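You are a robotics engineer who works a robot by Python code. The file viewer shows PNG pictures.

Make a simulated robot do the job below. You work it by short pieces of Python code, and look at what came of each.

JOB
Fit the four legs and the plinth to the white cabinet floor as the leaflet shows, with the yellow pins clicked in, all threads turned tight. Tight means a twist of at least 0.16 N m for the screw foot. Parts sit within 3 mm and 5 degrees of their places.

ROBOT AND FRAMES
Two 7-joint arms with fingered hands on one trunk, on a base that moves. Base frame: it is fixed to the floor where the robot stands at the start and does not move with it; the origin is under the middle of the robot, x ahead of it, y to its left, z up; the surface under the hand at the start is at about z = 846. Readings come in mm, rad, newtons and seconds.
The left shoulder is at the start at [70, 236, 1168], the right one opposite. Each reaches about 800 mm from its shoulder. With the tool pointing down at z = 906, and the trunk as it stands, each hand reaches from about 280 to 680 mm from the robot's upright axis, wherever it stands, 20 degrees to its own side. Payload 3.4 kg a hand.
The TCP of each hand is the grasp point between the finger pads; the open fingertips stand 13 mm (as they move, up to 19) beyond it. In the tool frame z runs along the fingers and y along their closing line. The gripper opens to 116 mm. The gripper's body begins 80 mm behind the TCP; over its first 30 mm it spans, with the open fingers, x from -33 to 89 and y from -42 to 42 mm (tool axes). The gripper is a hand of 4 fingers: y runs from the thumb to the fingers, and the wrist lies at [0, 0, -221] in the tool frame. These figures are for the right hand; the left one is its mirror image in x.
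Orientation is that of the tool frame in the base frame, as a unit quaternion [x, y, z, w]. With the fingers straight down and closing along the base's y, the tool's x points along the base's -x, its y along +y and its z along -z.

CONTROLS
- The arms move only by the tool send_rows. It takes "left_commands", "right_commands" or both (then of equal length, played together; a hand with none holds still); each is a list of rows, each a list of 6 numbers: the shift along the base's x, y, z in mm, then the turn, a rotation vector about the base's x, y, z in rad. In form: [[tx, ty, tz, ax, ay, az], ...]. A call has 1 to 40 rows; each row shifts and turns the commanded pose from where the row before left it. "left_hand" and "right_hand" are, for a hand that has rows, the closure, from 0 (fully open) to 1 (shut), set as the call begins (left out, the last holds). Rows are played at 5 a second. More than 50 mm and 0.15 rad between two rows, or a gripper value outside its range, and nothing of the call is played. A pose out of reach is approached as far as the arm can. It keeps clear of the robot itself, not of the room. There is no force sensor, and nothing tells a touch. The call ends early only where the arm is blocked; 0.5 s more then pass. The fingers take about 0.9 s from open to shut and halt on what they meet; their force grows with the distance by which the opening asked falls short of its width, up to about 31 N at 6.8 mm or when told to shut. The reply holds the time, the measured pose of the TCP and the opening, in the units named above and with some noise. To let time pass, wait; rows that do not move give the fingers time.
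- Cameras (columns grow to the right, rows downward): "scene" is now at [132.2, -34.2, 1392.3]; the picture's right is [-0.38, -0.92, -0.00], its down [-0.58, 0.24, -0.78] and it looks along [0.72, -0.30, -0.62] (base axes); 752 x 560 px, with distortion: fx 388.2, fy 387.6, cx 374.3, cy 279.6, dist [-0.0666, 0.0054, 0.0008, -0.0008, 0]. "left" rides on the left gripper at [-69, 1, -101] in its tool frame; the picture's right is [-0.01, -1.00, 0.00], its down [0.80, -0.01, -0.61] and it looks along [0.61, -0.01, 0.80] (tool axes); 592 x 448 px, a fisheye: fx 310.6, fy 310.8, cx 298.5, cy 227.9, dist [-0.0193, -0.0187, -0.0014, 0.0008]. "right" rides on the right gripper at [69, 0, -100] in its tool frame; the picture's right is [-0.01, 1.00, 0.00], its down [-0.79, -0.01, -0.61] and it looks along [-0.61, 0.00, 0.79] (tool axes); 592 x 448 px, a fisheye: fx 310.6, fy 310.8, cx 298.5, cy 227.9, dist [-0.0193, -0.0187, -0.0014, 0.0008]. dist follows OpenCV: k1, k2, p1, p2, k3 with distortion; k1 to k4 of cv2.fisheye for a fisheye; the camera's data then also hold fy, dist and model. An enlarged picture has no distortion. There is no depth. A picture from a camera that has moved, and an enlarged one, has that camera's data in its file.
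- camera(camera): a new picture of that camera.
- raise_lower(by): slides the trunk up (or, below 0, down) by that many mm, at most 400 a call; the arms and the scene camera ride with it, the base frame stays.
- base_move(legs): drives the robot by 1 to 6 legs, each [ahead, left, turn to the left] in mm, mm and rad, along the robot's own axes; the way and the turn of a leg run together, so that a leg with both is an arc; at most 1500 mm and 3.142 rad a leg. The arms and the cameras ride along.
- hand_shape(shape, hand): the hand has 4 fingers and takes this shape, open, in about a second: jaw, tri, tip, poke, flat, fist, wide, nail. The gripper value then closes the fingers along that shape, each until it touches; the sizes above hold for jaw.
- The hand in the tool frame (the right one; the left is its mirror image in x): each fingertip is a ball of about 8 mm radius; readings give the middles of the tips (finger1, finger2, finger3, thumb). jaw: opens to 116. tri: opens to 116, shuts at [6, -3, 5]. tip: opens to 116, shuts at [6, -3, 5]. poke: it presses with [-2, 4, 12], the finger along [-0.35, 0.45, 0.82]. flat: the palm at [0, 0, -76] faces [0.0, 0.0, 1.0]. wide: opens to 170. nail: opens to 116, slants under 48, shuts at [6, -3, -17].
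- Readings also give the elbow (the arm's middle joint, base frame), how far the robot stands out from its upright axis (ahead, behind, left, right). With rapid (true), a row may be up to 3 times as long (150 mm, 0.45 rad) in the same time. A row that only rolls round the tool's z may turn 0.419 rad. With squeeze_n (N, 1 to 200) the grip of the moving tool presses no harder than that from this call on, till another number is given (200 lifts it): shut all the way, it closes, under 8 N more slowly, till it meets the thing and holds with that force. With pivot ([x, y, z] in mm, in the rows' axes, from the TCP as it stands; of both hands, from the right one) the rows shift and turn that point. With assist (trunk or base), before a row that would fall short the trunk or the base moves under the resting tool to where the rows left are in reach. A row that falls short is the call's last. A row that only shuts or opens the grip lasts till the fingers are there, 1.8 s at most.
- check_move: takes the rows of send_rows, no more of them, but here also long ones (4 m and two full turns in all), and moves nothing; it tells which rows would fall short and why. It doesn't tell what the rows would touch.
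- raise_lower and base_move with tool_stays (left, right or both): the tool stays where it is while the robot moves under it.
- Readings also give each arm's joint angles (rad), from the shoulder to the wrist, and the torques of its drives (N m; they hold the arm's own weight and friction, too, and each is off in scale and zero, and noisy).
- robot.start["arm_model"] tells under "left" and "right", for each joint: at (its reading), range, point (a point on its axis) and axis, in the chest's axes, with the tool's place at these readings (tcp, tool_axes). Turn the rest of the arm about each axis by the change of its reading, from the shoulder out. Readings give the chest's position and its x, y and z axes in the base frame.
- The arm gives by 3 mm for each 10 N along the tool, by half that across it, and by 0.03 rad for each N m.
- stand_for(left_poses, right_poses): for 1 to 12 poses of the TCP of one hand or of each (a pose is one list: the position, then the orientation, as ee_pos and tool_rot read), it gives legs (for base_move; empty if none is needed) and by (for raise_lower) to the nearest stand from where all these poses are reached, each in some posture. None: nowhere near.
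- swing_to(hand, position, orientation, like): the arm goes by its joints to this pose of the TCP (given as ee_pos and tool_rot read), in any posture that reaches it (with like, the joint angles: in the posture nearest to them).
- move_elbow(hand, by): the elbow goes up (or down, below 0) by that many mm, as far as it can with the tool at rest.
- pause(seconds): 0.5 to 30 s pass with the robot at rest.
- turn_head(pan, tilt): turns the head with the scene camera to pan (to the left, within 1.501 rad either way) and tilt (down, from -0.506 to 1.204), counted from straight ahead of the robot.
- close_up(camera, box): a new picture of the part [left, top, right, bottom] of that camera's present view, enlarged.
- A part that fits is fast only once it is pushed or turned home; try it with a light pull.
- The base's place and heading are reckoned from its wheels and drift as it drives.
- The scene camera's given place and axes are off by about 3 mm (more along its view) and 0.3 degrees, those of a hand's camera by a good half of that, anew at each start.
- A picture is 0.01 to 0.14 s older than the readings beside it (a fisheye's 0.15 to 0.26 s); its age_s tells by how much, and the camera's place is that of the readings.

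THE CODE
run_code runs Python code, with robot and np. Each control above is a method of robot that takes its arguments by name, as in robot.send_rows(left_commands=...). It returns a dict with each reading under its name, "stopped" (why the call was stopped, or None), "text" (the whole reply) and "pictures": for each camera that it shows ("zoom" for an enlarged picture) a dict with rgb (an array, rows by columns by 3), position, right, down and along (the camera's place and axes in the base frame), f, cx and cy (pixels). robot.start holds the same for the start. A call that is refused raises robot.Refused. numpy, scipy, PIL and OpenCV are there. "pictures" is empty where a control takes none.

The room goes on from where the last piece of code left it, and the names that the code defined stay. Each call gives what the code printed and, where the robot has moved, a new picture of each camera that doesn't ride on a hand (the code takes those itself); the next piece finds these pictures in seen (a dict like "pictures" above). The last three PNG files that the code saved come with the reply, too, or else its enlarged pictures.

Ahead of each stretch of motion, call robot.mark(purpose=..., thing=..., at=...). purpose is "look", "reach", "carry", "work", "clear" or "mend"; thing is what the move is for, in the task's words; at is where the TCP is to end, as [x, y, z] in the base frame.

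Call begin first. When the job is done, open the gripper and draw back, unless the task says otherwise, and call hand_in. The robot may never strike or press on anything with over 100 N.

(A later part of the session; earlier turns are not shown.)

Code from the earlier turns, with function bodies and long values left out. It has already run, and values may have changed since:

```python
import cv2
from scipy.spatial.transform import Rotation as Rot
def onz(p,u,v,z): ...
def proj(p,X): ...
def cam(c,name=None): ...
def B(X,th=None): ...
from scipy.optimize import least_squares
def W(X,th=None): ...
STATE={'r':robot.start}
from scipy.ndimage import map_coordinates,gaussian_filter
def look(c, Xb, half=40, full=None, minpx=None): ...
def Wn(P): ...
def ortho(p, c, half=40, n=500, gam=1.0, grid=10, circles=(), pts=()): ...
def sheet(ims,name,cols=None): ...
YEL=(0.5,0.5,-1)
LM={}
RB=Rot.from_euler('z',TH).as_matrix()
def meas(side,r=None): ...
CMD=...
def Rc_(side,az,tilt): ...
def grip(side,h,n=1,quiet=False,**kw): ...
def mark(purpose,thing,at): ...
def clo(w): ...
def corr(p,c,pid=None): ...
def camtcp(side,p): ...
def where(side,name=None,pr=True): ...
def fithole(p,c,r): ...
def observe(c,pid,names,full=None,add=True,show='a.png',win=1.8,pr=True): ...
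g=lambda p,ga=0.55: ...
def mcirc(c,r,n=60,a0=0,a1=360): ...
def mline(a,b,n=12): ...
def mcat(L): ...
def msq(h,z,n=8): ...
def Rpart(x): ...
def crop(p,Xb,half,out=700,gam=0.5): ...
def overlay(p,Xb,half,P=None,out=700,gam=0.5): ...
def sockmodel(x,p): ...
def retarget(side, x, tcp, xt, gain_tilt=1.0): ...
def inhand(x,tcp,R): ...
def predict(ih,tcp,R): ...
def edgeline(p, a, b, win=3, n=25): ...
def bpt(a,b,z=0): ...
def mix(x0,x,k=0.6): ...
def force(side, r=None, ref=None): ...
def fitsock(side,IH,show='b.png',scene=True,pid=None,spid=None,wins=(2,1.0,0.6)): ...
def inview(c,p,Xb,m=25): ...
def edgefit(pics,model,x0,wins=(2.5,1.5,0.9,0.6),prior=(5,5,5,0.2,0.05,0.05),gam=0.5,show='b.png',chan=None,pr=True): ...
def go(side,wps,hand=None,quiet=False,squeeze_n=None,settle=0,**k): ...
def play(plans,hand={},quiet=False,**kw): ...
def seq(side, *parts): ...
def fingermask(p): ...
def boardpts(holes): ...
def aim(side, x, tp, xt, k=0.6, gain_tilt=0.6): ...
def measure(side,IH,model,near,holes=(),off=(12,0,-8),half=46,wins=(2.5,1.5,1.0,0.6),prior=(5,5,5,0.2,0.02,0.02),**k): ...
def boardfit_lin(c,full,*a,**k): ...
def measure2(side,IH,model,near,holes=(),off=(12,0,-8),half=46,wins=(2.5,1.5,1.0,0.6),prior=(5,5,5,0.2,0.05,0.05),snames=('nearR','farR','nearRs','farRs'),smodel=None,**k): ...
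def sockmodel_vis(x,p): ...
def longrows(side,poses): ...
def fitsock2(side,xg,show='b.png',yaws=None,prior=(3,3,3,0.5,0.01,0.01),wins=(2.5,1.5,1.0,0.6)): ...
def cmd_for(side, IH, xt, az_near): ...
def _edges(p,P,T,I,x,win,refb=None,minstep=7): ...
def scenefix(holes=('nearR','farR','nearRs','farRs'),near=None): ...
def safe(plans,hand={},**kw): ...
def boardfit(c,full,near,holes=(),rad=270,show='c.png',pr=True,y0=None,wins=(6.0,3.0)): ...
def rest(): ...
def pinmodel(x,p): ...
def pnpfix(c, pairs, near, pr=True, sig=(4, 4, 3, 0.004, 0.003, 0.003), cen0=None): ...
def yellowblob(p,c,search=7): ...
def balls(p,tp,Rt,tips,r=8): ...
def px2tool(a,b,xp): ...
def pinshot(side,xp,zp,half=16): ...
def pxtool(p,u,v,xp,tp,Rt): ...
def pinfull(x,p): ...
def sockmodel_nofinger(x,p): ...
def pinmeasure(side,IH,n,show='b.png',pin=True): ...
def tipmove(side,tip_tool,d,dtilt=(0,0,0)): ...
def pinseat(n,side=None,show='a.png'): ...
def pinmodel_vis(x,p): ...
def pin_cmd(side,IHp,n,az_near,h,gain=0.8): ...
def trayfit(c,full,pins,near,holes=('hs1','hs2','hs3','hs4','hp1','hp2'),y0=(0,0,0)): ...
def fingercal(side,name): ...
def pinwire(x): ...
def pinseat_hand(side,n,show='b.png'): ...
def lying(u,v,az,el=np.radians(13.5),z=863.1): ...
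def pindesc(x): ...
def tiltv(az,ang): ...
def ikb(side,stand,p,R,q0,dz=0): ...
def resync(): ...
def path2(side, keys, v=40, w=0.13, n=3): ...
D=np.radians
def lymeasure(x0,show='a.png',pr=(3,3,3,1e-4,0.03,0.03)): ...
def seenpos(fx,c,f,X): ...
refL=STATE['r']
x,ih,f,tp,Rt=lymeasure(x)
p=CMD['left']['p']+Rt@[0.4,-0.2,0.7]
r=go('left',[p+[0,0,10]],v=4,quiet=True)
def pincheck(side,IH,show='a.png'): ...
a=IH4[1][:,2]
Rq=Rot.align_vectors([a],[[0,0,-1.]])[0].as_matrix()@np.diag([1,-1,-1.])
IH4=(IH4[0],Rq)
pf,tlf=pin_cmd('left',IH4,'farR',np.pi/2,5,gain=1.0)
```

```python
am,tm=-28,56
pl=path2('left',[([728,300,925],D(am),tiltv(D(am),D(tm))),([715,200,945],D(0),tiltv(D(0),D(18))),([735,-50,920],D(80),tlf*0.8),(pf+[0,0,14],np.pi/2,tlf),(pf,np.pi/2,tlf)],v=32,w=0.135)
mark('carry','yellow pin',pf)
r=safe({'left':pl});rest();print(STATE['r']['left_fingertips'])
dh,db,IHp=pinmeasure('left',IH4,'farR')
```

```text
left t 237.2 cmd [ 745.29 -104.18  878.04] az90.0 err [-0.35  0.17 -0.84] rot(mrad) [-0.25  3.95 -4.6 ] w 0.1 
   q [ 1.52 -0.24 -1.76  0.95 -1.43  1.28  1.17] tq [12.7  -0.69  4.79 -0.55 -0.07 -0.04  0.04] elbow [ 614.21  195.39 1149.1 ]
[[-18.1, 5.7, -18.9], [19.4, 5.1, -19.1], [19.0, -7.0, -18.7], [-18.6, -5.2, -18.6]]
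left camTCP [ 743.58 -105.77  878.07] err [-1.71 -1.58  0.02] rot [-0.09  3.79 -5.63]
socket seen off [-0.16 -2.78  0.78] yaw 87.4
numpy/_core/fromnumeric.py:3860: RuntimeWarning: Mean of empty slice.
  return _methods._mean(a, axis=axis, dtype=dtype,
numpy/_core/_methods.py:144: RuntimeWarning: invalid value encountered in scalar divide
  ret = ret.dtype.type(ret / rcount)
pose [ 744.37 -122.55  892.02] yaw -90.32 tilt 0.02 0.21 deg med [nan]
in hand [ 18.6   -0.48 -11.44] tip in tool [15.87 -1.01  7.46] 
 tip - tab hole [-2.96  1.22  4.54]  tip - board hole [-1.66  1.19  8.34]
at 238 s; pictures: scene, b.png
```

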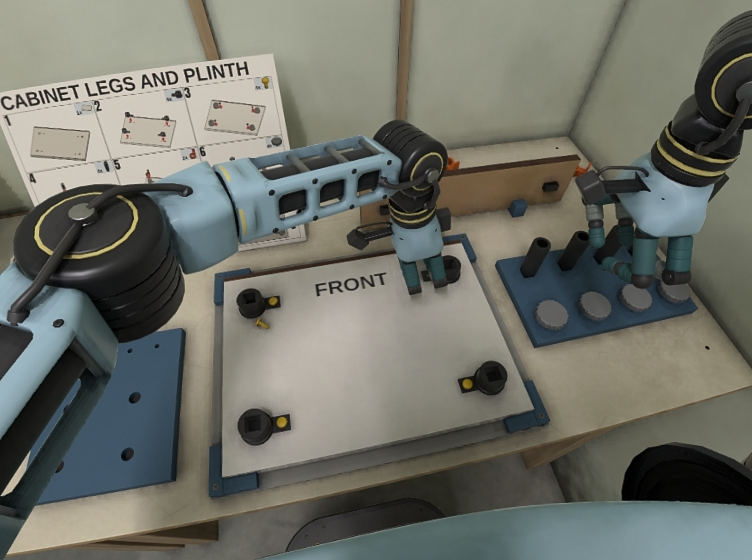

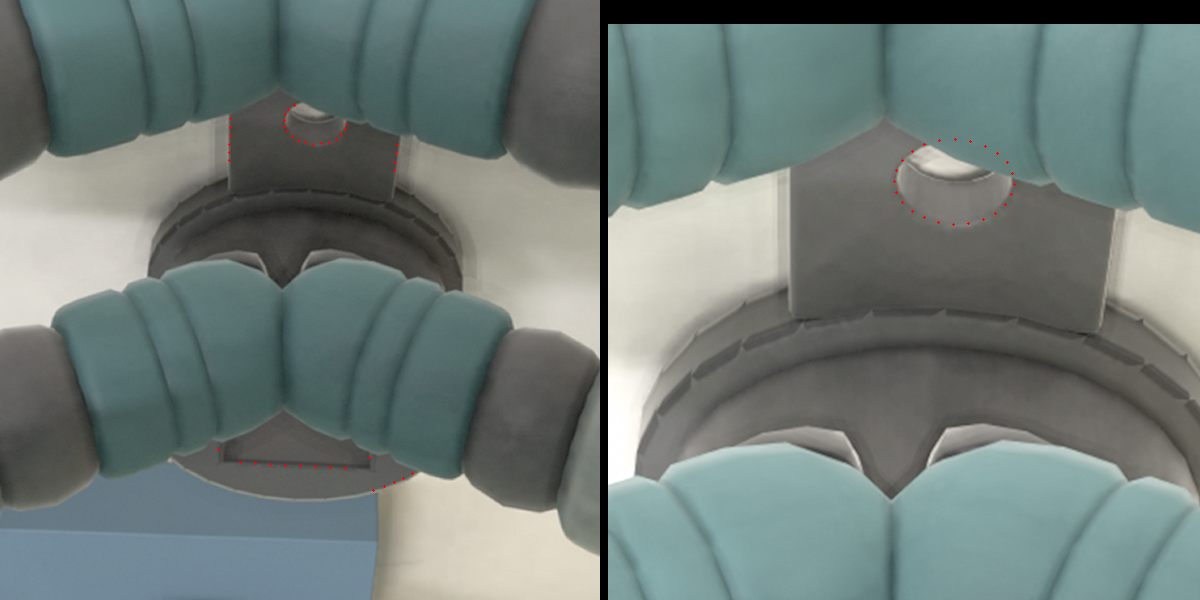

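```python
Sf,fx=scenefix()
X=B(onz(fx(Sf),262,323,868));print(X)
qs=fx(look('scene',X,30,Sf));
sheet([overlay(qs,X,30,None,out=700,gam=0.7),ortho(qs,[X[0],X[1],868],35,n=700,gam=0.7)],'a.png')
```

```text
scene board seen off by [-0.22 -0.85 -0.35] mrad [ 1.27 -0.42  1.92] n(u,v) 232 254 of 486 med mm 0.01 
[713.58 143.91 868.  ]
at 238 s; pictures: a.png
```

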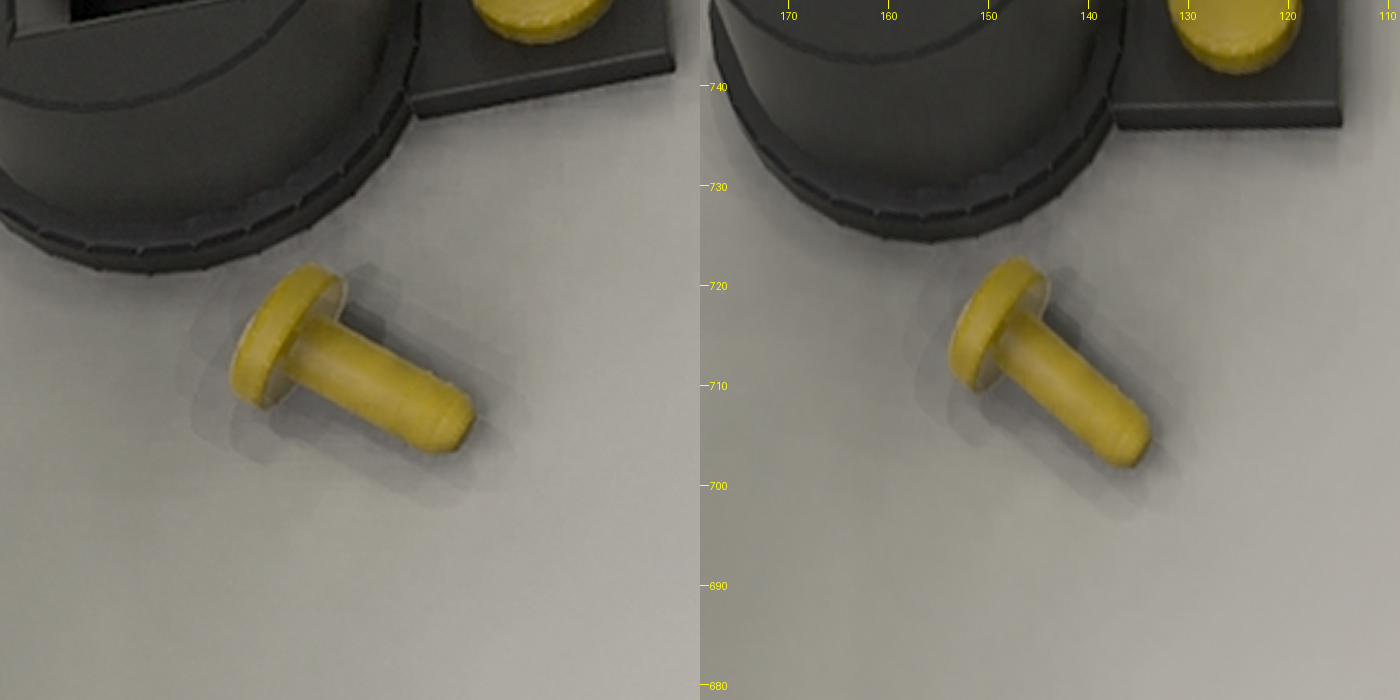

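```python
def pinsil(x,p):
    v=Rpart(x).T@(B(p['position'])-x[:3]);a=np.arctan2(v[1],v[0]);n=np.array([-np.sin(a),np.cos(a),0])*3.0
    P,T=mcat([mcirc((0,0,-1.1),6.45,40),mcirc((0,0,-3.8),6.45,40),mcirc((0,0,-18.9),2.0,12),mline(n+[0,0,-7],n+[0,0,-17],12),mline(-n+[0,0,-7],-n+[0,0,-17],12)])
    R=Rpart(x);uv=proj(p,Wn(P@R.T+x[:3]));t=proj(p,Wn((P+0.1*T)@R.T+x[:3]))-uv;t/=np.linalg.norm(t,axis=1,keepdims=True);nr=np.stack([-t[:,1],t[:,0]],1)
    sc=p['f']/((W(x[:3])-p['position'])@p['along']);im=p['rgb'].astype(float);g=lambda q:np.stack([map_coordinates(im[...,c],[q[:,1],q[:,0]],order=1,mode='nearest') for c in range(3)],1)
    a_,b_=g(uv+nr*sc*1.1),g(uv-nr*sc*1.1);Y=lambda c:(c@np.array(YEL))>0.3*c.mean(1);G=lambda c:(c[:,1]-c[:,0]>6)&(c[:,1]>=c[:,2]-2)
    k=(Y(a_)^Y(b_))&~G(a_)&~G(b_);return P[k],T[k]
x0=lying(715.5,149.5,np.radians(-128),z=870.95)
x=edgefit([qs],pinsil,x0,chan=YEL,gam=1,prior=(4,4,0.05,1e-4,0.05,0.05),wins=(3,2,1.2,0.7,0.5),show=None);pindesc(x);X4=x
sheet([overlay(qs,X,20,pinwire(x),out=700,gam=0.7)],'a.png')
```

```text
pose [716.04 150.38 870.95] yaw -0.00 tilt -61.56 47.61 deg med [0.08]
head top [716.04 150.38 870.95] az -127.7 el 12.2 tip [704.62 135.61 866.92]
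at 238 s; pictures: a.png
```

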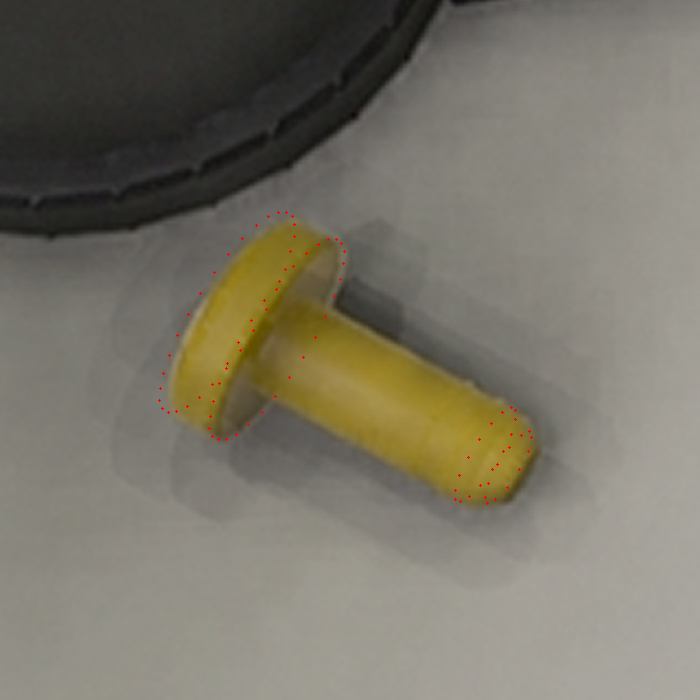

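```python
dpin=-Rpart(X4)[:,2];azp=np.arctan2(-dpin[1],-dpin[0]);Sp=X4[:3]+13*dpin;print(Sp,np.degrees(azp))
ph=np.r_[Sp[:2]-19*np.array([np.cos(azp),np.sin(azp)]),868.0]
Z=np.zeros(3)
pl=path2('left',[([735,-75,900],D(86),tlf*0.6),([ph[0]+2,ph[1]-22,895],azp+0.03,Z),(ph,azp,Z)],v=35,w=0.13)
mark('mend','dropped yellow pin',[ph[0],ph[1],854])
r=safe({'left':pl},{'left':clo(16)},squeeze_n=5);rest();refL=STATE['r']
def lymeasure(x0,show='a.png',pr=(3,3,3,1e-4,0.03,0.03),side='left'):
    f,tp,Rt=where(side);c=x0[:3]-9*Rpart(x0)[:,2];q=corr(look(side,c,22,f),side)
    x=edgefit([q],pinsil,x0,chan=YEL,gam=1,prior=pr,wins=(3,2,1.2,0.7,0.5),show=None);pindesc(x)
    ih=inhand(x,tp,Rt);print('pin top in tool',ih[0],'axis',-ih[1][:,2],'a=13 point',ih[0]-13*ih[1][:,2],'seen off',x[:3]-X4[:3])
    sheet([overlay(q,c,22,pinwire(x),out=700,gam=0.7),f],show);return x,ih,f,tp,Rt
x,ih,f,tp,Rt=lymeasure(X4)
```

```text
[708.27 140.33 868.21] 52.280877452637604
left t 241.1 cmd [696.65 125.3  868.  ] az52.3 err [-0.85  2.17  0.9 ] rot(mrad) [ 2.83 -0.04 -3.47] w 16.7 
   q [ 1.64  0.54 -1.89  1.9  -1.6   1.29  0.69] tq [10.41 -1.29  5.89 -0.17 -0.07  0.02 -0.06] elbow [ 599.13  406.08 1176.3 ]
left camTCP [692.96 126.91 868.96] err [-3.68  1.61  0.96] rot [ 2.85  1.87 -4.94]
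pose [715.74 150.76 872.13] yaw -0.00 tilt -61.48 46.95 deg med [0.05]
head top [715.74 150.76 872.13] az -127.4 el 12.6 tip [704.43 135.95 867.95]
pin top in tool [-32.82  -3.26  -3.14] axis [ 0.98 -0.01  0.22] a=13 point [-20.13  -3.41  -0.31] seen off [-0.3   0.38  1.18]
at 242 s; pictures: scene, a.png
```

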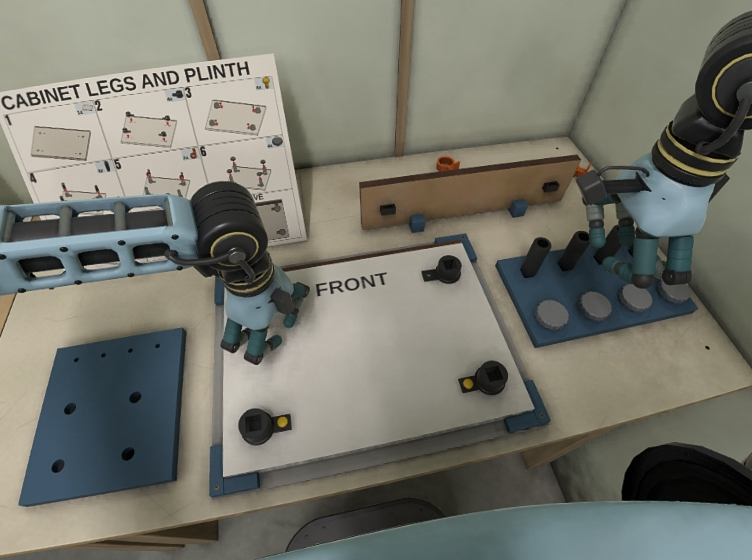

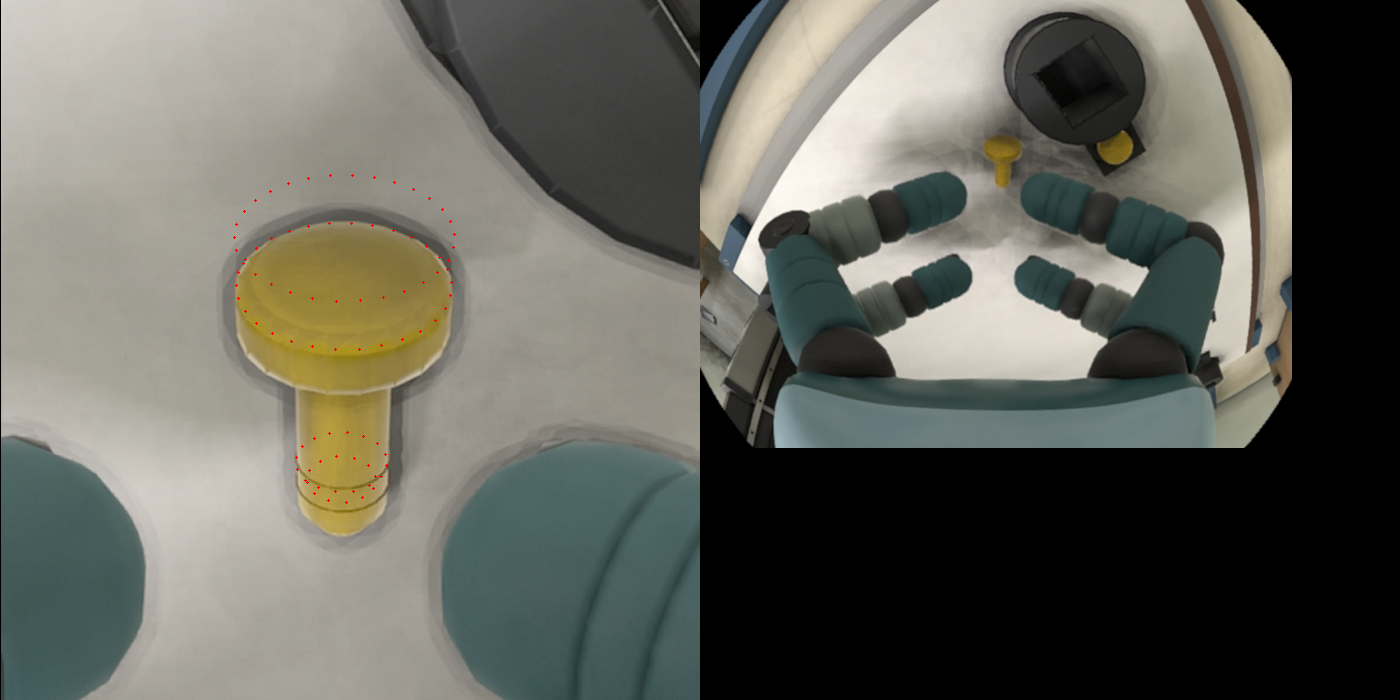

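```python
def sdpoly(P,V):
    d=np.full(len(P),1e9);s=np.ones(len(P))
    for i in range(len(V)):
        a,b=V[i],V[i-1];e=b-a;w=P-a;t=np.clip(w@e/(e@e),0,1);d=np.minimum(d,((w-t[:,None]*e)**2).sum(1))
        c1=P[:,1]>=a[1];c2=P[:,1]<b[1];c3=e[0]*w[:,1]>e[1]*w[:,0];s=np.where((c1&c2&c3)|(~c1&~c2&~c3),-s,s)
    return s*np.sqrt(d)
def mkprofile(pr):
    V=np.array(pr+[(-r_,z_) for r_,z_ in pr[::-1]],float)
    rs=np.arange(0,V[:,0].max()+12,0.1);zs=np.arange(V[:,1].min()-12,V[:,1].max()+12,0.1)
    G=sdpoly(np.stack(np.meshgrid(rs,zs,indexing='ij'),-1).reshape(-1,2),V).reshape(len(rs),len(zs))
    return dict(G=G,z0=zs[0],V=V,L=np.hypot(V[:,0].max(),np.ptp(V[:,1])/2),zc=(V[:,1].min()+V[:,1].max())/2)
PINP=mkprofile([(2,-0.05),(4.2,-0.35),(5.8,-0.85),(6.45,-1.4),(6.45,-3.9),(3,-4.0),(3,-17.3),(2.1,-19.1)])
def silres(x,prof,o,d,ns=90):
    R=Rpart(x);ol=R.T@(o-x[:3]);dl=d@R;t0=(np.array([0,0,prof['zc']])-ol)@dl.T
    def ev(t):
        P=ol+dl[:,None]*t[...,None];return map_coordinates(prof['G'],[np.hypot(P[...,0],P[...,1])*10,(P[...,2]-prof['z0'])*10],order=1,mode='nearest')
    s=np.linspace(-prof['L'],prof['L'],ns);t=t0[:,None]+s;j=ev(t).argmin(1);tb=t[np.arange(len(t)),j]
    return ev(tb[:,None]+np.linspace(-1,1,15)*(s[1]-s[0])).min(1)
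def rays(p,uv):
    d=((uv[:,0]-p['cx'])/p['f'])[:,None]*np.array(p['right'])+((uv[:,1]-p['cy'])/p.get('fy',p['f']))[:,None]*np.array(p['down'])+np.array(p['along'])
    d=d@RB;return d/np.linalg.norm(d,axis=1,keepdims=True)
def yellowcontour(p,X,rad=16):
    im=gaussian_filter(p['rgb'].astype(float),(0.8,0.8,0));Y=(im@np.array(YEL))/(im.mean(2)+8);uv0=proj(p,W(X))[0];sc=p['f']/((W(X)-p['position'])@p['along'])
    m=(Y>0.3).astype(np.uint8);n,lab,st,ce=cv2.connectedComponentsWithStats(m)
    k=[i for i in range(1,n) if st[i,4]>3*sc*sc and np.linalg.norm(ce[i]-uv0)<rad*sc*0.8];m=np.isin(lab,k).astype(np.uint8)
    up=cv2.resize(np.where(cv2.dilate(m,np.ones((5,5),np.uint8))>0,Y,0).astype(np.float32),None,fx=3,fy=3,interpolation=cv2.INTER_LINEAR)
    cs=cv2.findContours((up>0.3).astype(np.uint8),cv2.RETR_EXTERNAL,cv2.CHAIN_APPROX_NONE)[0];uv=np.concatenate([c[:,0] for c in cs if len(c)>30]).astype(float);uv=(uv+0.5)/3-0.5
    uv=uv[::max(1,len(uv)//220)]
    G=((im[...,1]-im[...,0]>8)&(im[...,1]>=im[...,2]-2)&(im[...,1]-im[...,2]<0.6*(im[...,1]-im[...,0]))).astype(np.uint8);kk=int(sc*0.7)*2+1
    G=cv2.dilate(cv2.erode(G,np.ones((3,3),np.uint8)),np.ones((kk,kk),np.uint8));h,w=m.shape
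    ok=(G[np.clip(uv[:,1].round().astype(int),0,h-1),np.clip(uv[:,0].round().astype(int),0,w-1)]==0)&(uv.min(1)>2)&(uv[:,0]<w-3)&(uv[:,1]<h-3)
    return uv[ok]
def silfit(data,prof,x0,prior,pr=True):
    Dd=[(B(p['position']),rays(p,uv)) for p,uv in data];x=np.array(x0,float)
    for fs in(1.0,0.4,0.15):
        def f(x):
            e=np.concatenate([silres(x,prof,o,d) for o,d in Dd]);return np.r_[np.sign(e)*fs*np.sqrt(np.log1p((e/fs)**2)),(x-x0)/np.array(prior)*0.3]
        x=least_squares(f,x,x_scale=[1,1,1,.03,.03,.03],diff_step=None,jac=lambda x:np.stack([(f(x+h)-f(x-h))/(2*h.sum()) for h in np.diag([.03,.03,.03,.002,.002,.002])],1),max_nfev=25).x
    if pr: print('sil med',[round(float(np.median(np.abs(silres(x,prof,o,d)))),2) for o,d in Dd],[len(d) for o,d in Dd])
    return x
def pinwire(x):
    return np.r_[mcirc((0,0,-1.4),6.45,30)[0],mcirc((0,0,-3.9),6.45,30)[0],mcirc((0,0,-17.3),3,16)[0],mcirc((0,0,-19.1),2.1,12)[0]]@Rpart(x).T+x[:3]
def lymeasure(x0,show='a.png',pr=(3,3,3,1e-4,0.05,0.05),side='left'):
    f,tp,Rt=where(side);c=x0[:3]-9*Rpart(x0)[:,2];q=corr(look(side,c,20,f),side)
    x=silfit([(q,yellowcontour(q,c))],PINP,x0,pr);pindesc(x)
    ih=inhand(x,tp,Rt);print('pin top in tool',ih[0],'axis',-ih[1][:,2],'a=13 point',ih[0]-13*ih[1][:,2],'seen off',x[:3]-x0[:3])
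    sheet([overlay(q,c,20,pinwire(x),out=700,gam=0.7),f],show);return x,ih,f,tp,Rt
xs_=silfit([(qs,yellowcontour(qs,X))],PINP,X4,(4,4,0.05,1e-4,0.05,0.05));pindesc(xs_)
x,ih,f,tp,Rt=lymeasure(X4)
fx=boardfit('left',f,LM['farL'],(),rad=250,show=None)
print('by board',Rt.T@(seenpos(fx,'left',f,xs_[:3]-13*Rpart(xs_)[:,2])-tp),'board z in tool',Rt.T@(seenpos(fx,'left',f,[Sp[0],Sp[1],863.85])-tp))
```

```text
sil med [0.09] [322]
head top [716.26 150.62 870.95] az -127.9 el 11.9 tip [704.79 135.87 867.02]
left camTCP [693.   126.92 868.96] err [-3.65  1.62  0.96] rot [ 2.85  1.85 -4.92]
sil med [0.05] [244]
head top [714.53 149.37 873.19] az -127.0 el 12.3 tip [703.29 134.47 869.12]
pin top in tool [-30.96  -3.14  -4.21] axis [ 0.98 -0.02  0.21] a=13 point [-18.25  -3.36  -1.45] seen off [-1.51 -1.01  2.24]
left board seen off by [-1.64 -1.26  0.76] mrad [0.55 0.5  1.01] n(u,v) 72 90 of 162 med mm 0.01 
by board [-18.28  -3.26  -0.11] board z in tool [-17.97  -3.29   4.31]
at 242 s; pictures: a.png
```

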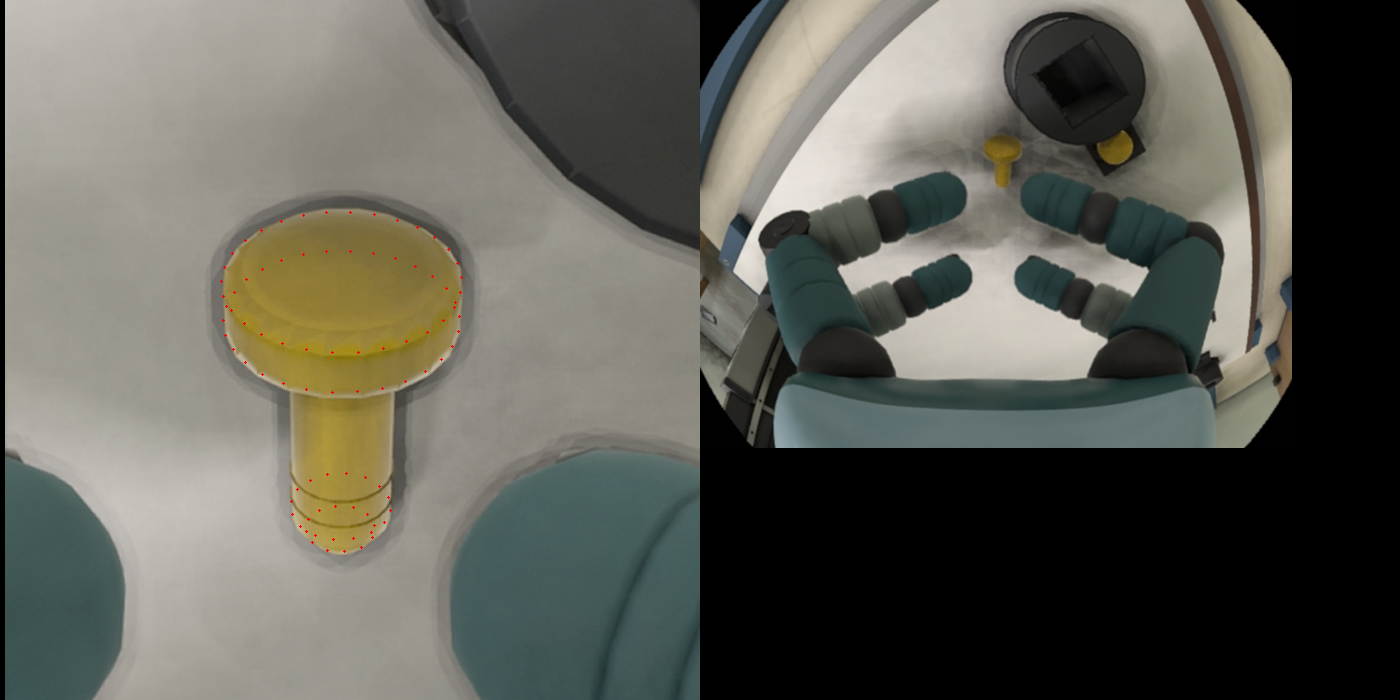

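```python
p=CMD['left']['p']+Rt@[0.5,-2.9,0];p2=p+[0,0,-14.3]
r=go('left',[p+[0,0,-4],p2],v=5,blend=4);rest();print('F',force('left',None,refL),STATE['r']['left_fingertips'])
x,ih,f,tp,Rt=lymeasure(x)
fx=boardfit('left',f,LM['farL'],(),rad=250,show=None)
print('by board',Rt.T@(seenpos(fx,'left',f,xs_[:3]-13*Rpart(xs_)[:,2])-tp),'board z in tool',Rt.T@(seenpos(fx,'left',f,[Sp[0],Sp[1],863.85])-tp))
```

```text
left t 243.2 cmd [698.62 123.12 853.69] az52.3 err [-1.11  1.15  1.31] rot(mrad) [ 2.83 -0.04 -5.73] w 16.7 
   q [ 1.61  0.52 -1.9   1.87 -1.63  1.27  0.69] tq [ 9.46 -0.25  5.3  -0.21 -0.18  0.03  0.08] elbow [ 604.78  401.41 1169.7 ]
F [ 0.35 -0.64  5.15] [[-18.8, 16.4, -18.7], [19.0, 15.6, -17.9], [18.5, -15.4, -18.7], [-18.3, -15.8, -16.8]]
left camTCP [695.04 123.15 856.22] err [-3.58  0.03  2.53] rot [ 1.6  -0.2  -4.68]
sil med [0.07] [232]
head top [714.13 148.18 873.88] az -126.7 el 13.1 tip [703.   133.28 869.55]
pin top in tool [-31.5    0.38 -17.61] axis [ 0.97 -0.02  0.23] a=13 point [-18.84   0.1  -14.69] seen off [-0.4  -1.18  0.68]
left board seen off by [-1.8  -2.37  1.24] mrad [2.41 0.24 1.49] n(u,v) 80 90 of 170 med mm 0.01 
by board [-19.01   0.05 -13.32] board z in tool [-18.69   0.03  -8.89]
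at 244 s; pictures: scene, a.png
```

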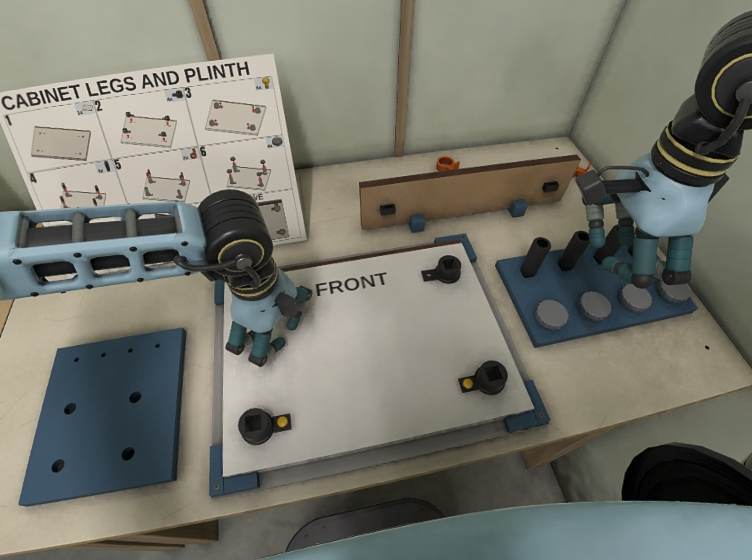

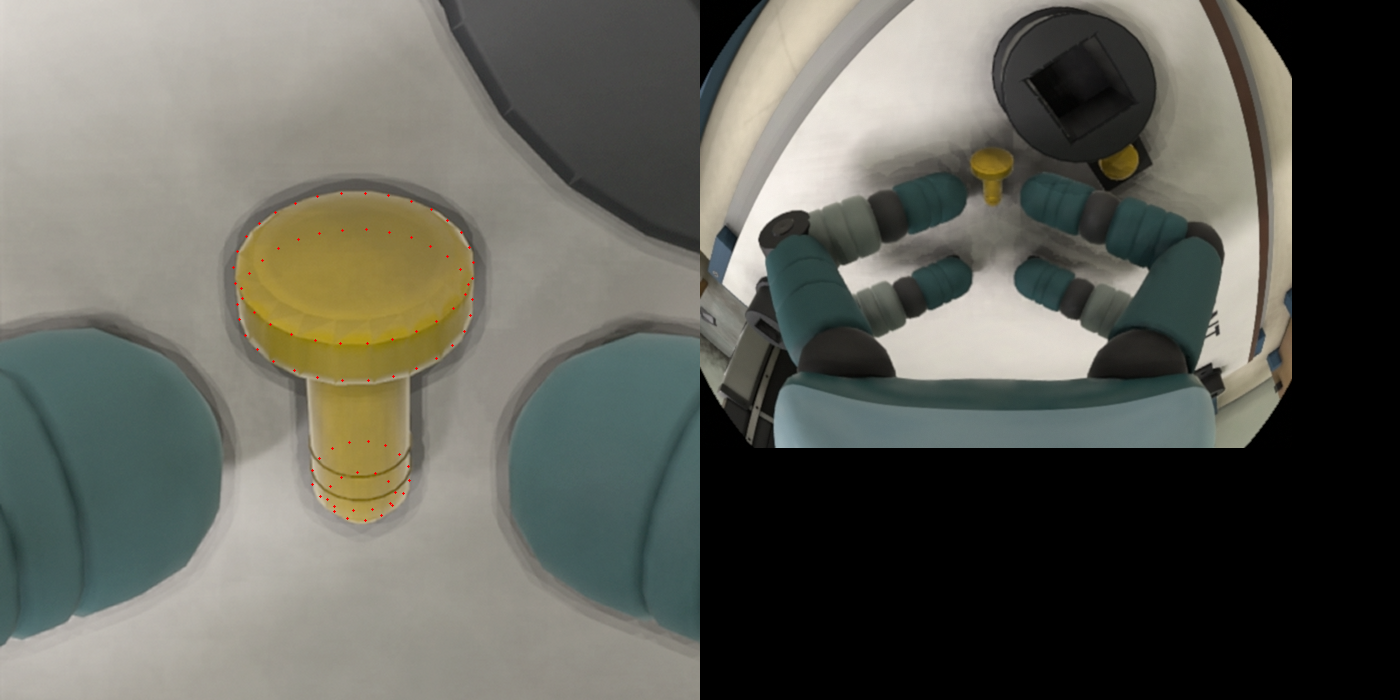

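```python
r=grip('left',1.0,1,squeeze_n=5,quiet=True);print(r['left_fingertips'],r['clock'])
p=CMD['left']['p']+[0,0,16]
r=go('left',[p],v=8,ease=False,quiet=True);rest();print(STATE['r']['left_fingertips'])
x0=x.copy();x0[2]+=14
x,ih,f,tp,Rt=lymeasure(x0,pr=(3,3,3,1e-4,0.3,0.3))
```

```text
[[-18.6, 10.2, -17.6], [18.6, 8.2, -18.2], [19.0, -6.8, -18.6], [-18.5, -6.7, -17.6]] 244.5
[[-18.5, 6.8, -17.4], [18.2, 5.6, -17.7], [18.7, -6.7, -18.1], [-18.7, -6.0, -18.2]]
left camTCP [694.39 123.59 870.56] err [-4.23  0.47  0.87] rot [ 1.35  2.62 -6.4 ]
sil med [0.98] [204]
head top [722.15 159.23 887.12] az -130.8 el -65.1 tip [716.89 153.14 904.45]
pin top in tool [-45.16   0.18 -16.59] axis [ 0.42  0.02 -0.91] a=13 point [-39.69   0.47 -28.37] seen off [ 8.02 11.05 -0.75]
at 246 s; pictures: scene, a.png
```

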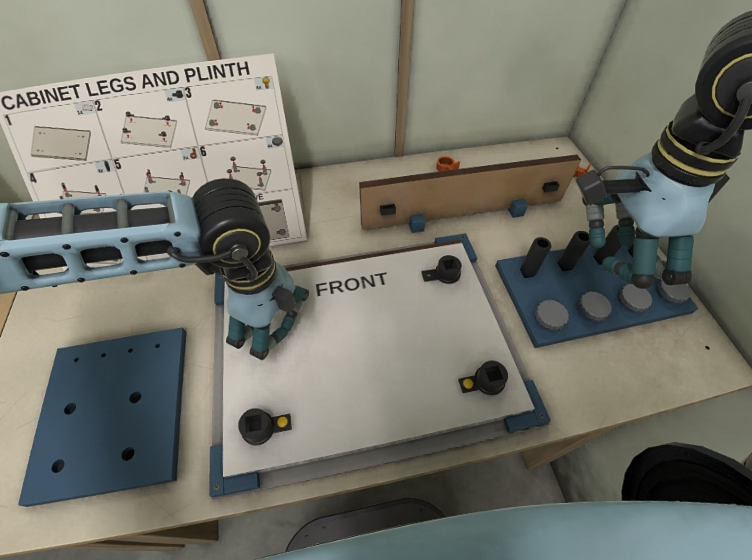

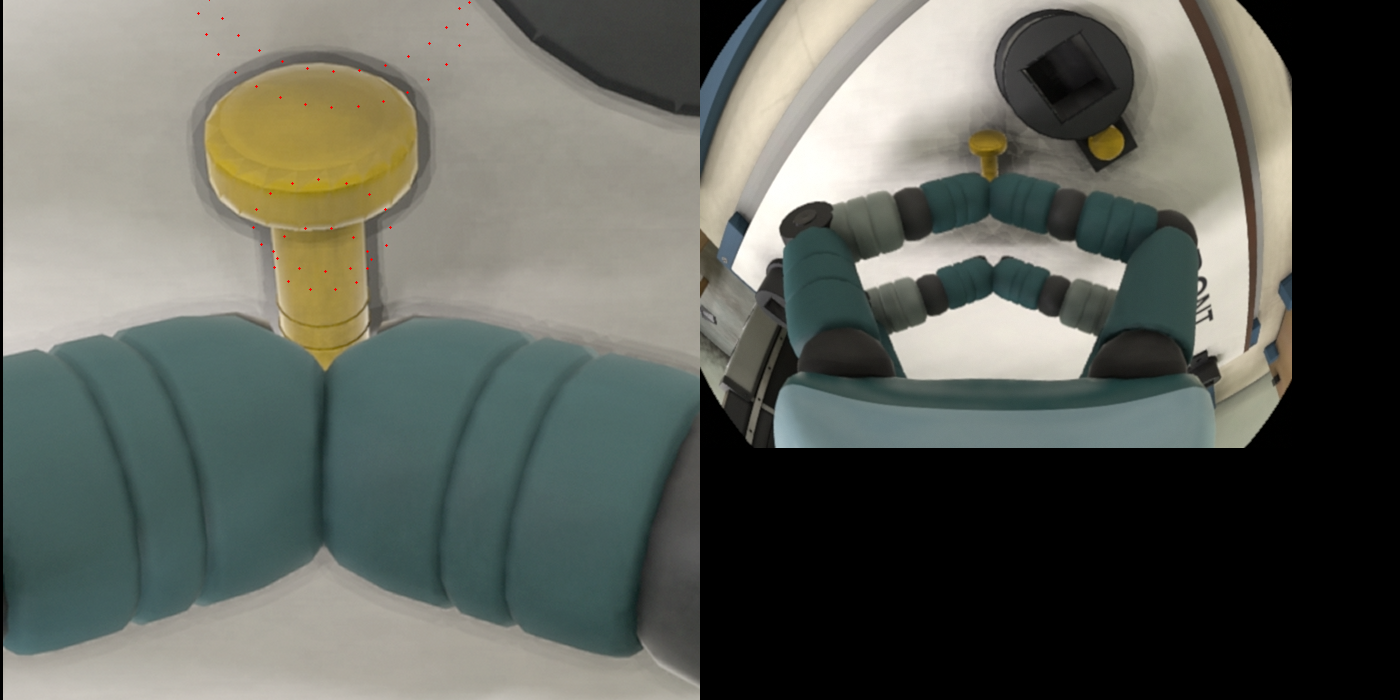

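```python
x0=xs_.copy();x0[:3]+=[-1.5,-1.5,2.0]
x,ih,f,tp,Rt=lymeasure(x0)
fx=boardfit('left',f,LM['farL'],(),rad=250,show=None)
c=x[:3]-9*Rpart(x)[:,2];q=fx(look('left',c,20,f));xb_=silfit([(q,yellowcontour(q,c))],PINP,xs_,(4,4,0.02,1e-4,0.05,0.05));pindesc(xb_)
print('by board',Rt.T@(seenpos(fx,'left',f,xb_[:3]-13*Rpart(xb_)[:,2])-tp),'board z in tool',Rt.T@(seenpos(fx,'left',f,[Sp[0],Sp[1],863.85])-tp))
# side view of the nails of the parked right hand
Sf=cam('scene');pR,RR=meas('right');sheet([look('scene',pR+RR@[0,0,-20],55,Sf)],'b.png')
```

```text
left camTCP [694.42 123.59 870.56] err [-4.21  0.47  0.87] rot [ 1.33  2.63 -6.39]
sil med [0.04] [187]
head top [712.49 150.03 872.77] az -125.4 el 13.6 tip [701.75 134.89 868.28]
pin top in tool [-31.96   2.08  -2.22] axis [ 0.97 -0.05  0.24] a=13 point [-19.34   1.47   0.84] seen off [-2.27  0.91 -0.19]
left board seen off by [-2.28 -2.16  0.75] mrad [-0.95 -1.34  1.98] n(u,v) 70 91 of 161 med mm 0.01 
sil med [0.06] [190]
head top [714.49 151.85 870.95] az -125.3 el 14.4 tip [703.79 136.76 866.19]
by board [-18.96   1.51   1.98] board z in tool [-18.63  -0.11   5.84]
at 246 s; pictures: a.png, b.png
```

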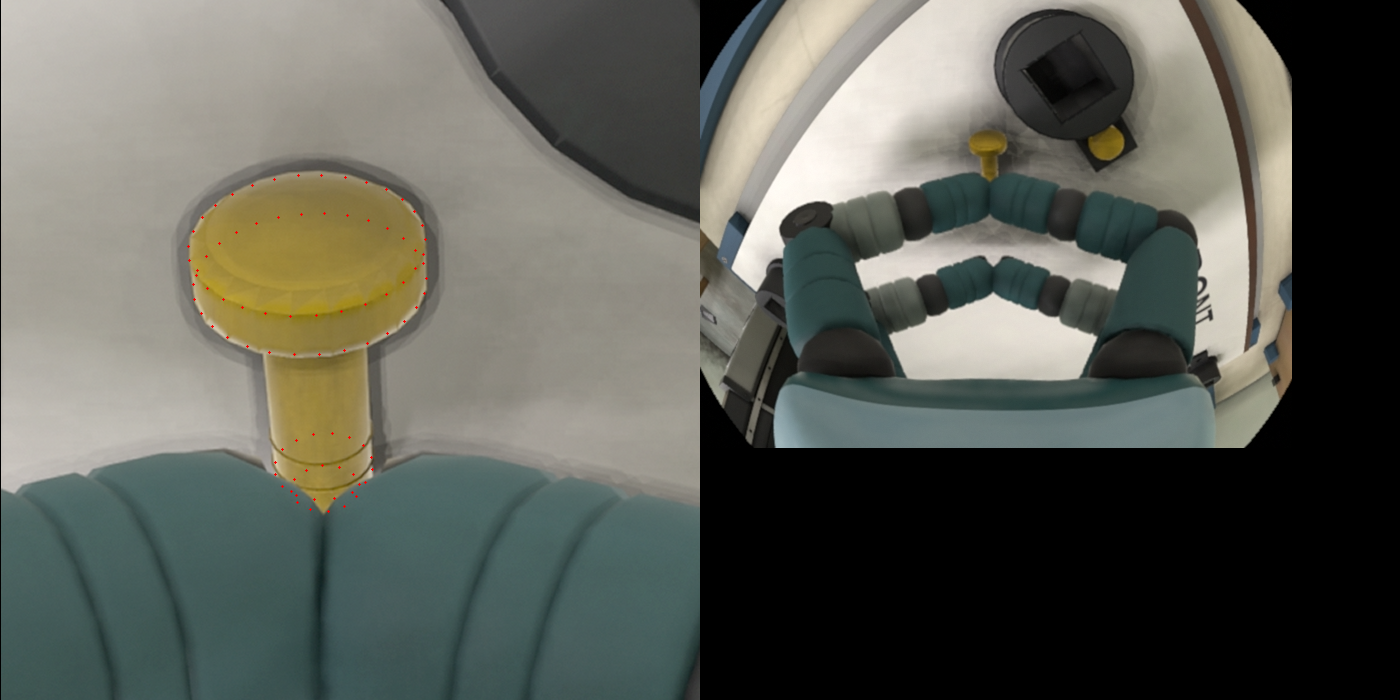

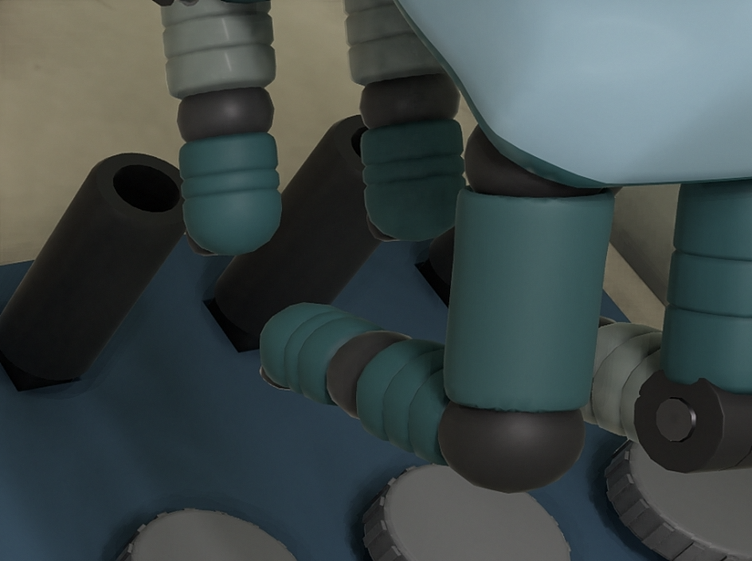

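```python
xs_=xb_;azp=D(54.7)
c=CMD['left'];p,_=tipmove('left',np.array([-19,0,0.]),Rt@[-0.2,1.9,0])
p=p+Rc_('left',c['az'],Z)@[-19,0,0]-Rc_('left',azp,Z)@[-19,0,0]
pl=seq('left',([p+[0,0,-1]],dict(az=azp,v=3,n=3)),([p+[0,0,-12.6]],dict(v=5)))
r=play({'left':pl},{'left':clo(15)},squeeze_n=10);rest();print('F',force('left',None,refL),STATE['r']['left_fingertips'])
def lyboard():
    global xs_
    x0=xs_.copy();x0[:3]+=[-1.8,-2,2.0]
    x,ih,f,tp,Rt=lymeasure(x0)
    fx=boardfit('left',f,LM['farL'],(),rad=250,show=None)
    c=x[:3]-9*Rpart(x)[:,2];q=fx(look('left',c,20,f));xs_=silfit([(q,yellowcontour(q,c))],PINP,xs_,(4,4,0.02,1e-4,0.05,0.05));pindesc(xs_)
    print('by board',Rt.T@(seenpos(fx,'left',f,xs_[:3]-13*Rpart(xs_)[:,2])-tp),'board z in tool',Rt.T@(seenpos(fx,'left',f,[Sp[0],Sp[1],863.85])-tp));return x,ih,f,tp,Rt
x,ih,f,tp,Rt=lyboard()
```

```text
left t 247.7 cmd [697.9  123.97 857.1 ] az54.7 err [-2.61  1.64 -0.1 ] rot(mrad) [2.81 2.85 0.7 ] w 14.5 
   q [ 1.65  0.52 -1.92  1.88 -1.6   1.26  0.74] tq [10.78 -1.14  5.88 -0.37 -0.05  0.13  0.08] elbow [ 604.28  399.56 1175.9 ]
F [ 0.05 -0.16  0.96] [[-19.0, 14.8, -17.4], [18.9, 15.4, -17.9], [19.0, -14.6, -17.0], [-18.8, -14.8, -17.1]]
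left camTCP [693.57 123.41 858.56] err [-4.32 -0.56  1.46] rot [ 3.86  4.04 -2.33]
sil med [0.08] [234]
head top [712.38 149.3  873.55] az -125.4 el 12.6 tip [701.59 134.11 869.38]
pin top in tool [-32.01  -0.23 -14.97] axis [ 0.98 -0.    0.22] a=13 point [-19.32  -0.26 -12.14] seen off [-0.3  -0.54  0.6 ]
left board seen off by [-2.16 -3.    1.13] mrad [-0.3  -0.08  1.94] n(u,v) 87 89 of 176 med mm 0.01 
sil med [0.1] [231]
head top [714.23 151.91 870.96] az -125.3 el 11.7 tip [703.42 136.64 867.09]
by board [-18.8   -0.25 -10.98] board z in tool [-18.63  -2.1   -6.51]
at 248 s; pictures: scene, a.png
```

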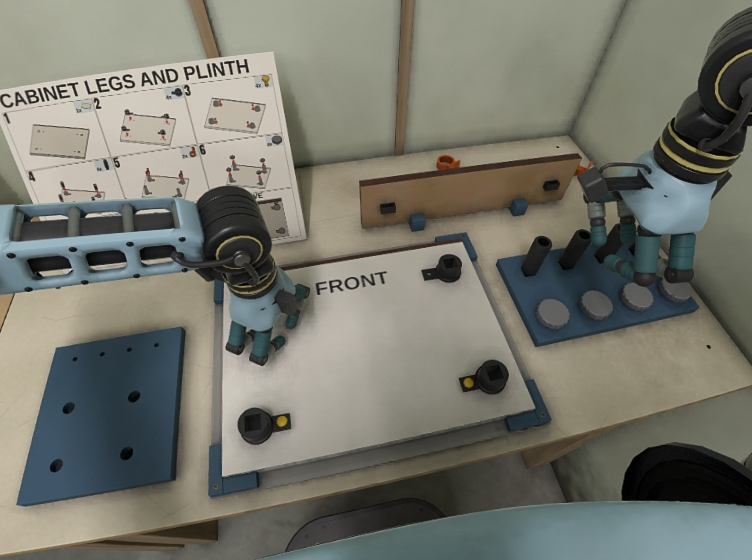

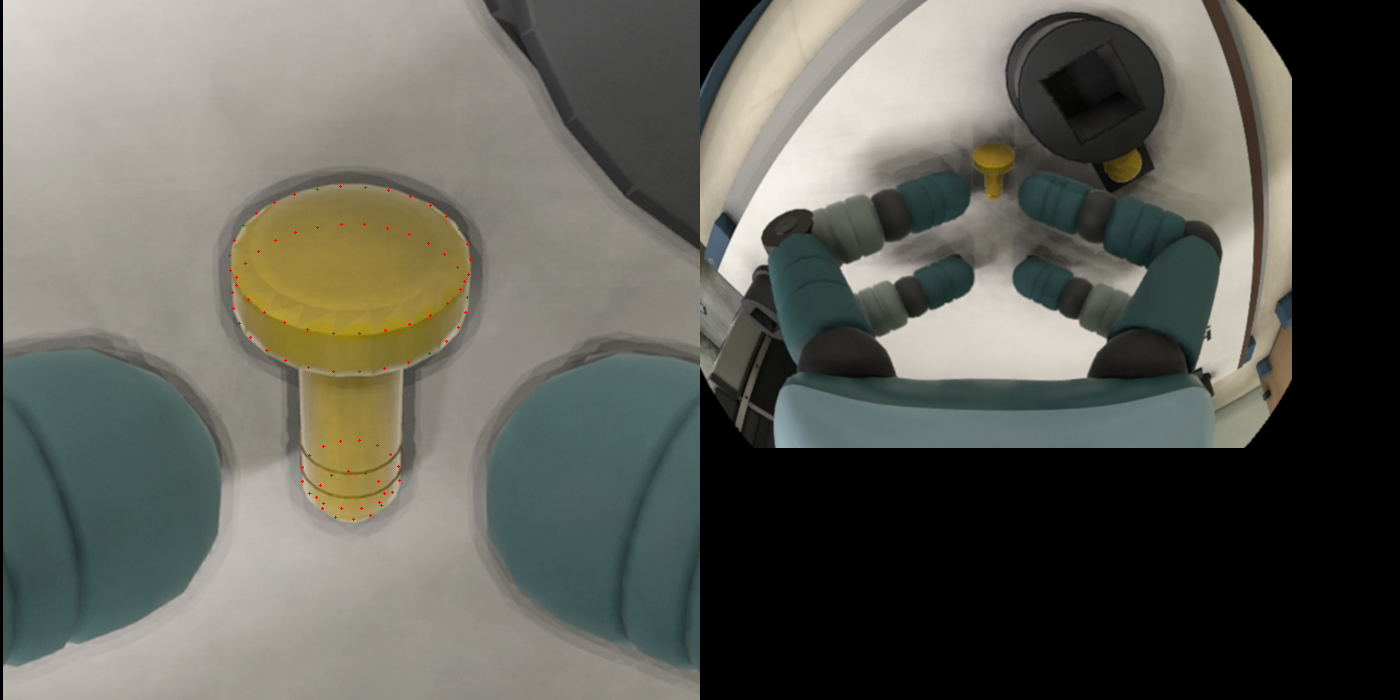

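```python
r=grip('left',1.0,4,squeeze_n=7,quiet=True);print(r['left_fingertips'],r['clock'],'F',force('left',None,refL))
x,ih,f,tp,Rt=lymeasure(x)
```

```text
[[-18.8, 6.3, -18.2], [19.1, 5.9, -17.9], [19.0, -6.4, -18.3], [-18.7, -6.1, -18.4]] 249.7 F [ 0.71 -0.38  2.86]
left camTCP [695.9  123.82 859.95] err [-2.   -0.16  2.86] rot [ 4.33  2.29 -0.98]
sil med [0.05] [194]
head top [714.7  149.86 873.71] az -125.7 el 14.5 tip [703.9  134.85 868.92]
pin top in tool [-32.15  -0.2  -13.68] axis [0.97 0.01 0.25] a=13 point [-19.56  -0.13 -10.45] seen off [2.31 0.56 0.15]
at 250 s; pictures: scene, a.png
```

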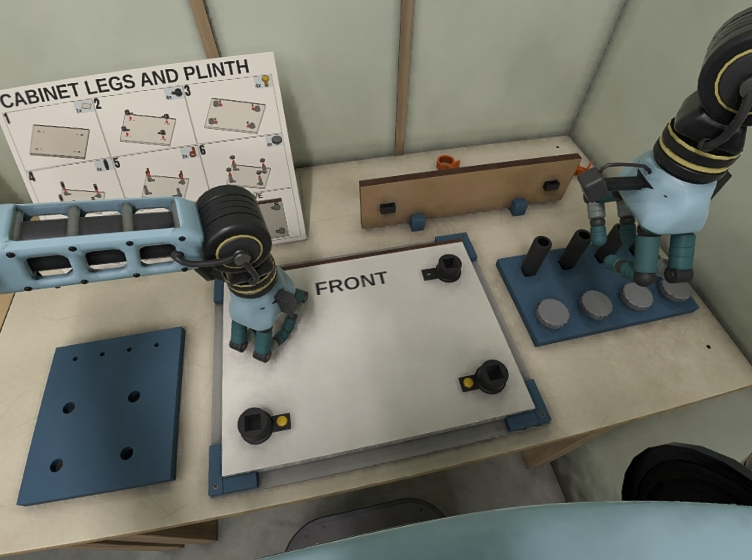

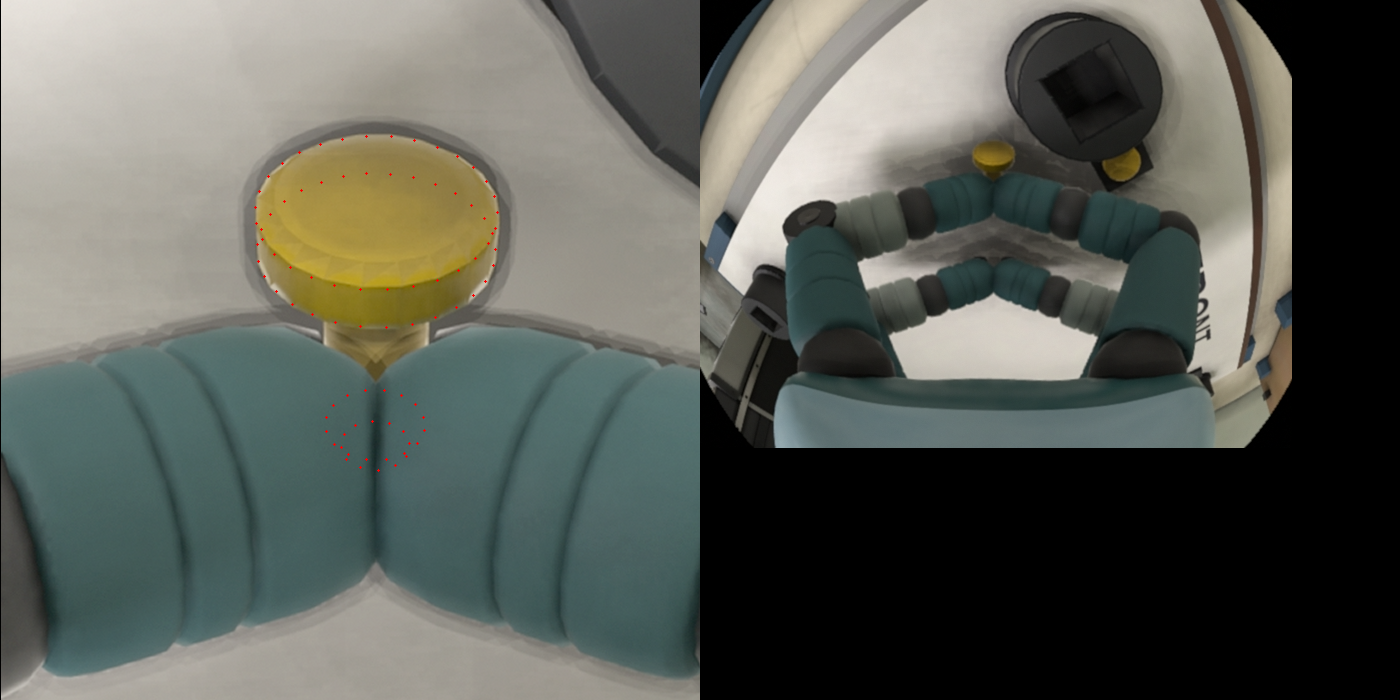

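```python
p=CMD['left']['p']+[0,0,11]
r=go('left',[p],v=3,quiet=True);rest();print(STATE['r']['left_fingertips'])
x0=x.copy();x0[2]+=9
x,ih,f,tp,Rt=lymeasure(x0,pr=(3,3,3,1e-4,0.15,0.15))
```

```text
[[-19.6, 5.5, -16.5], [19.1, 5.9, -17.9], [19.0, -6.4, -18.3], [-18.7, -7.2, -17.2]]
left camTCP [695.21 123.31 867.38] err [-2.69 -0.66 -0.71] rot [ 4.46  3.14 -1.33]
sil med [0.06] [185]
head top [713.89 149.37 879.69] az -126.5 el 14.5 tip [702.89 134.5  874.92]
pin top in tool [-32.08  -0.08 -12.25] axis [0.97 0.02 0.25] a=13 point [-19.49   0.15  -9.02] seen off [-0.81 -0.49 -3.01]
at 252 s; pictures: scene, a.png
```

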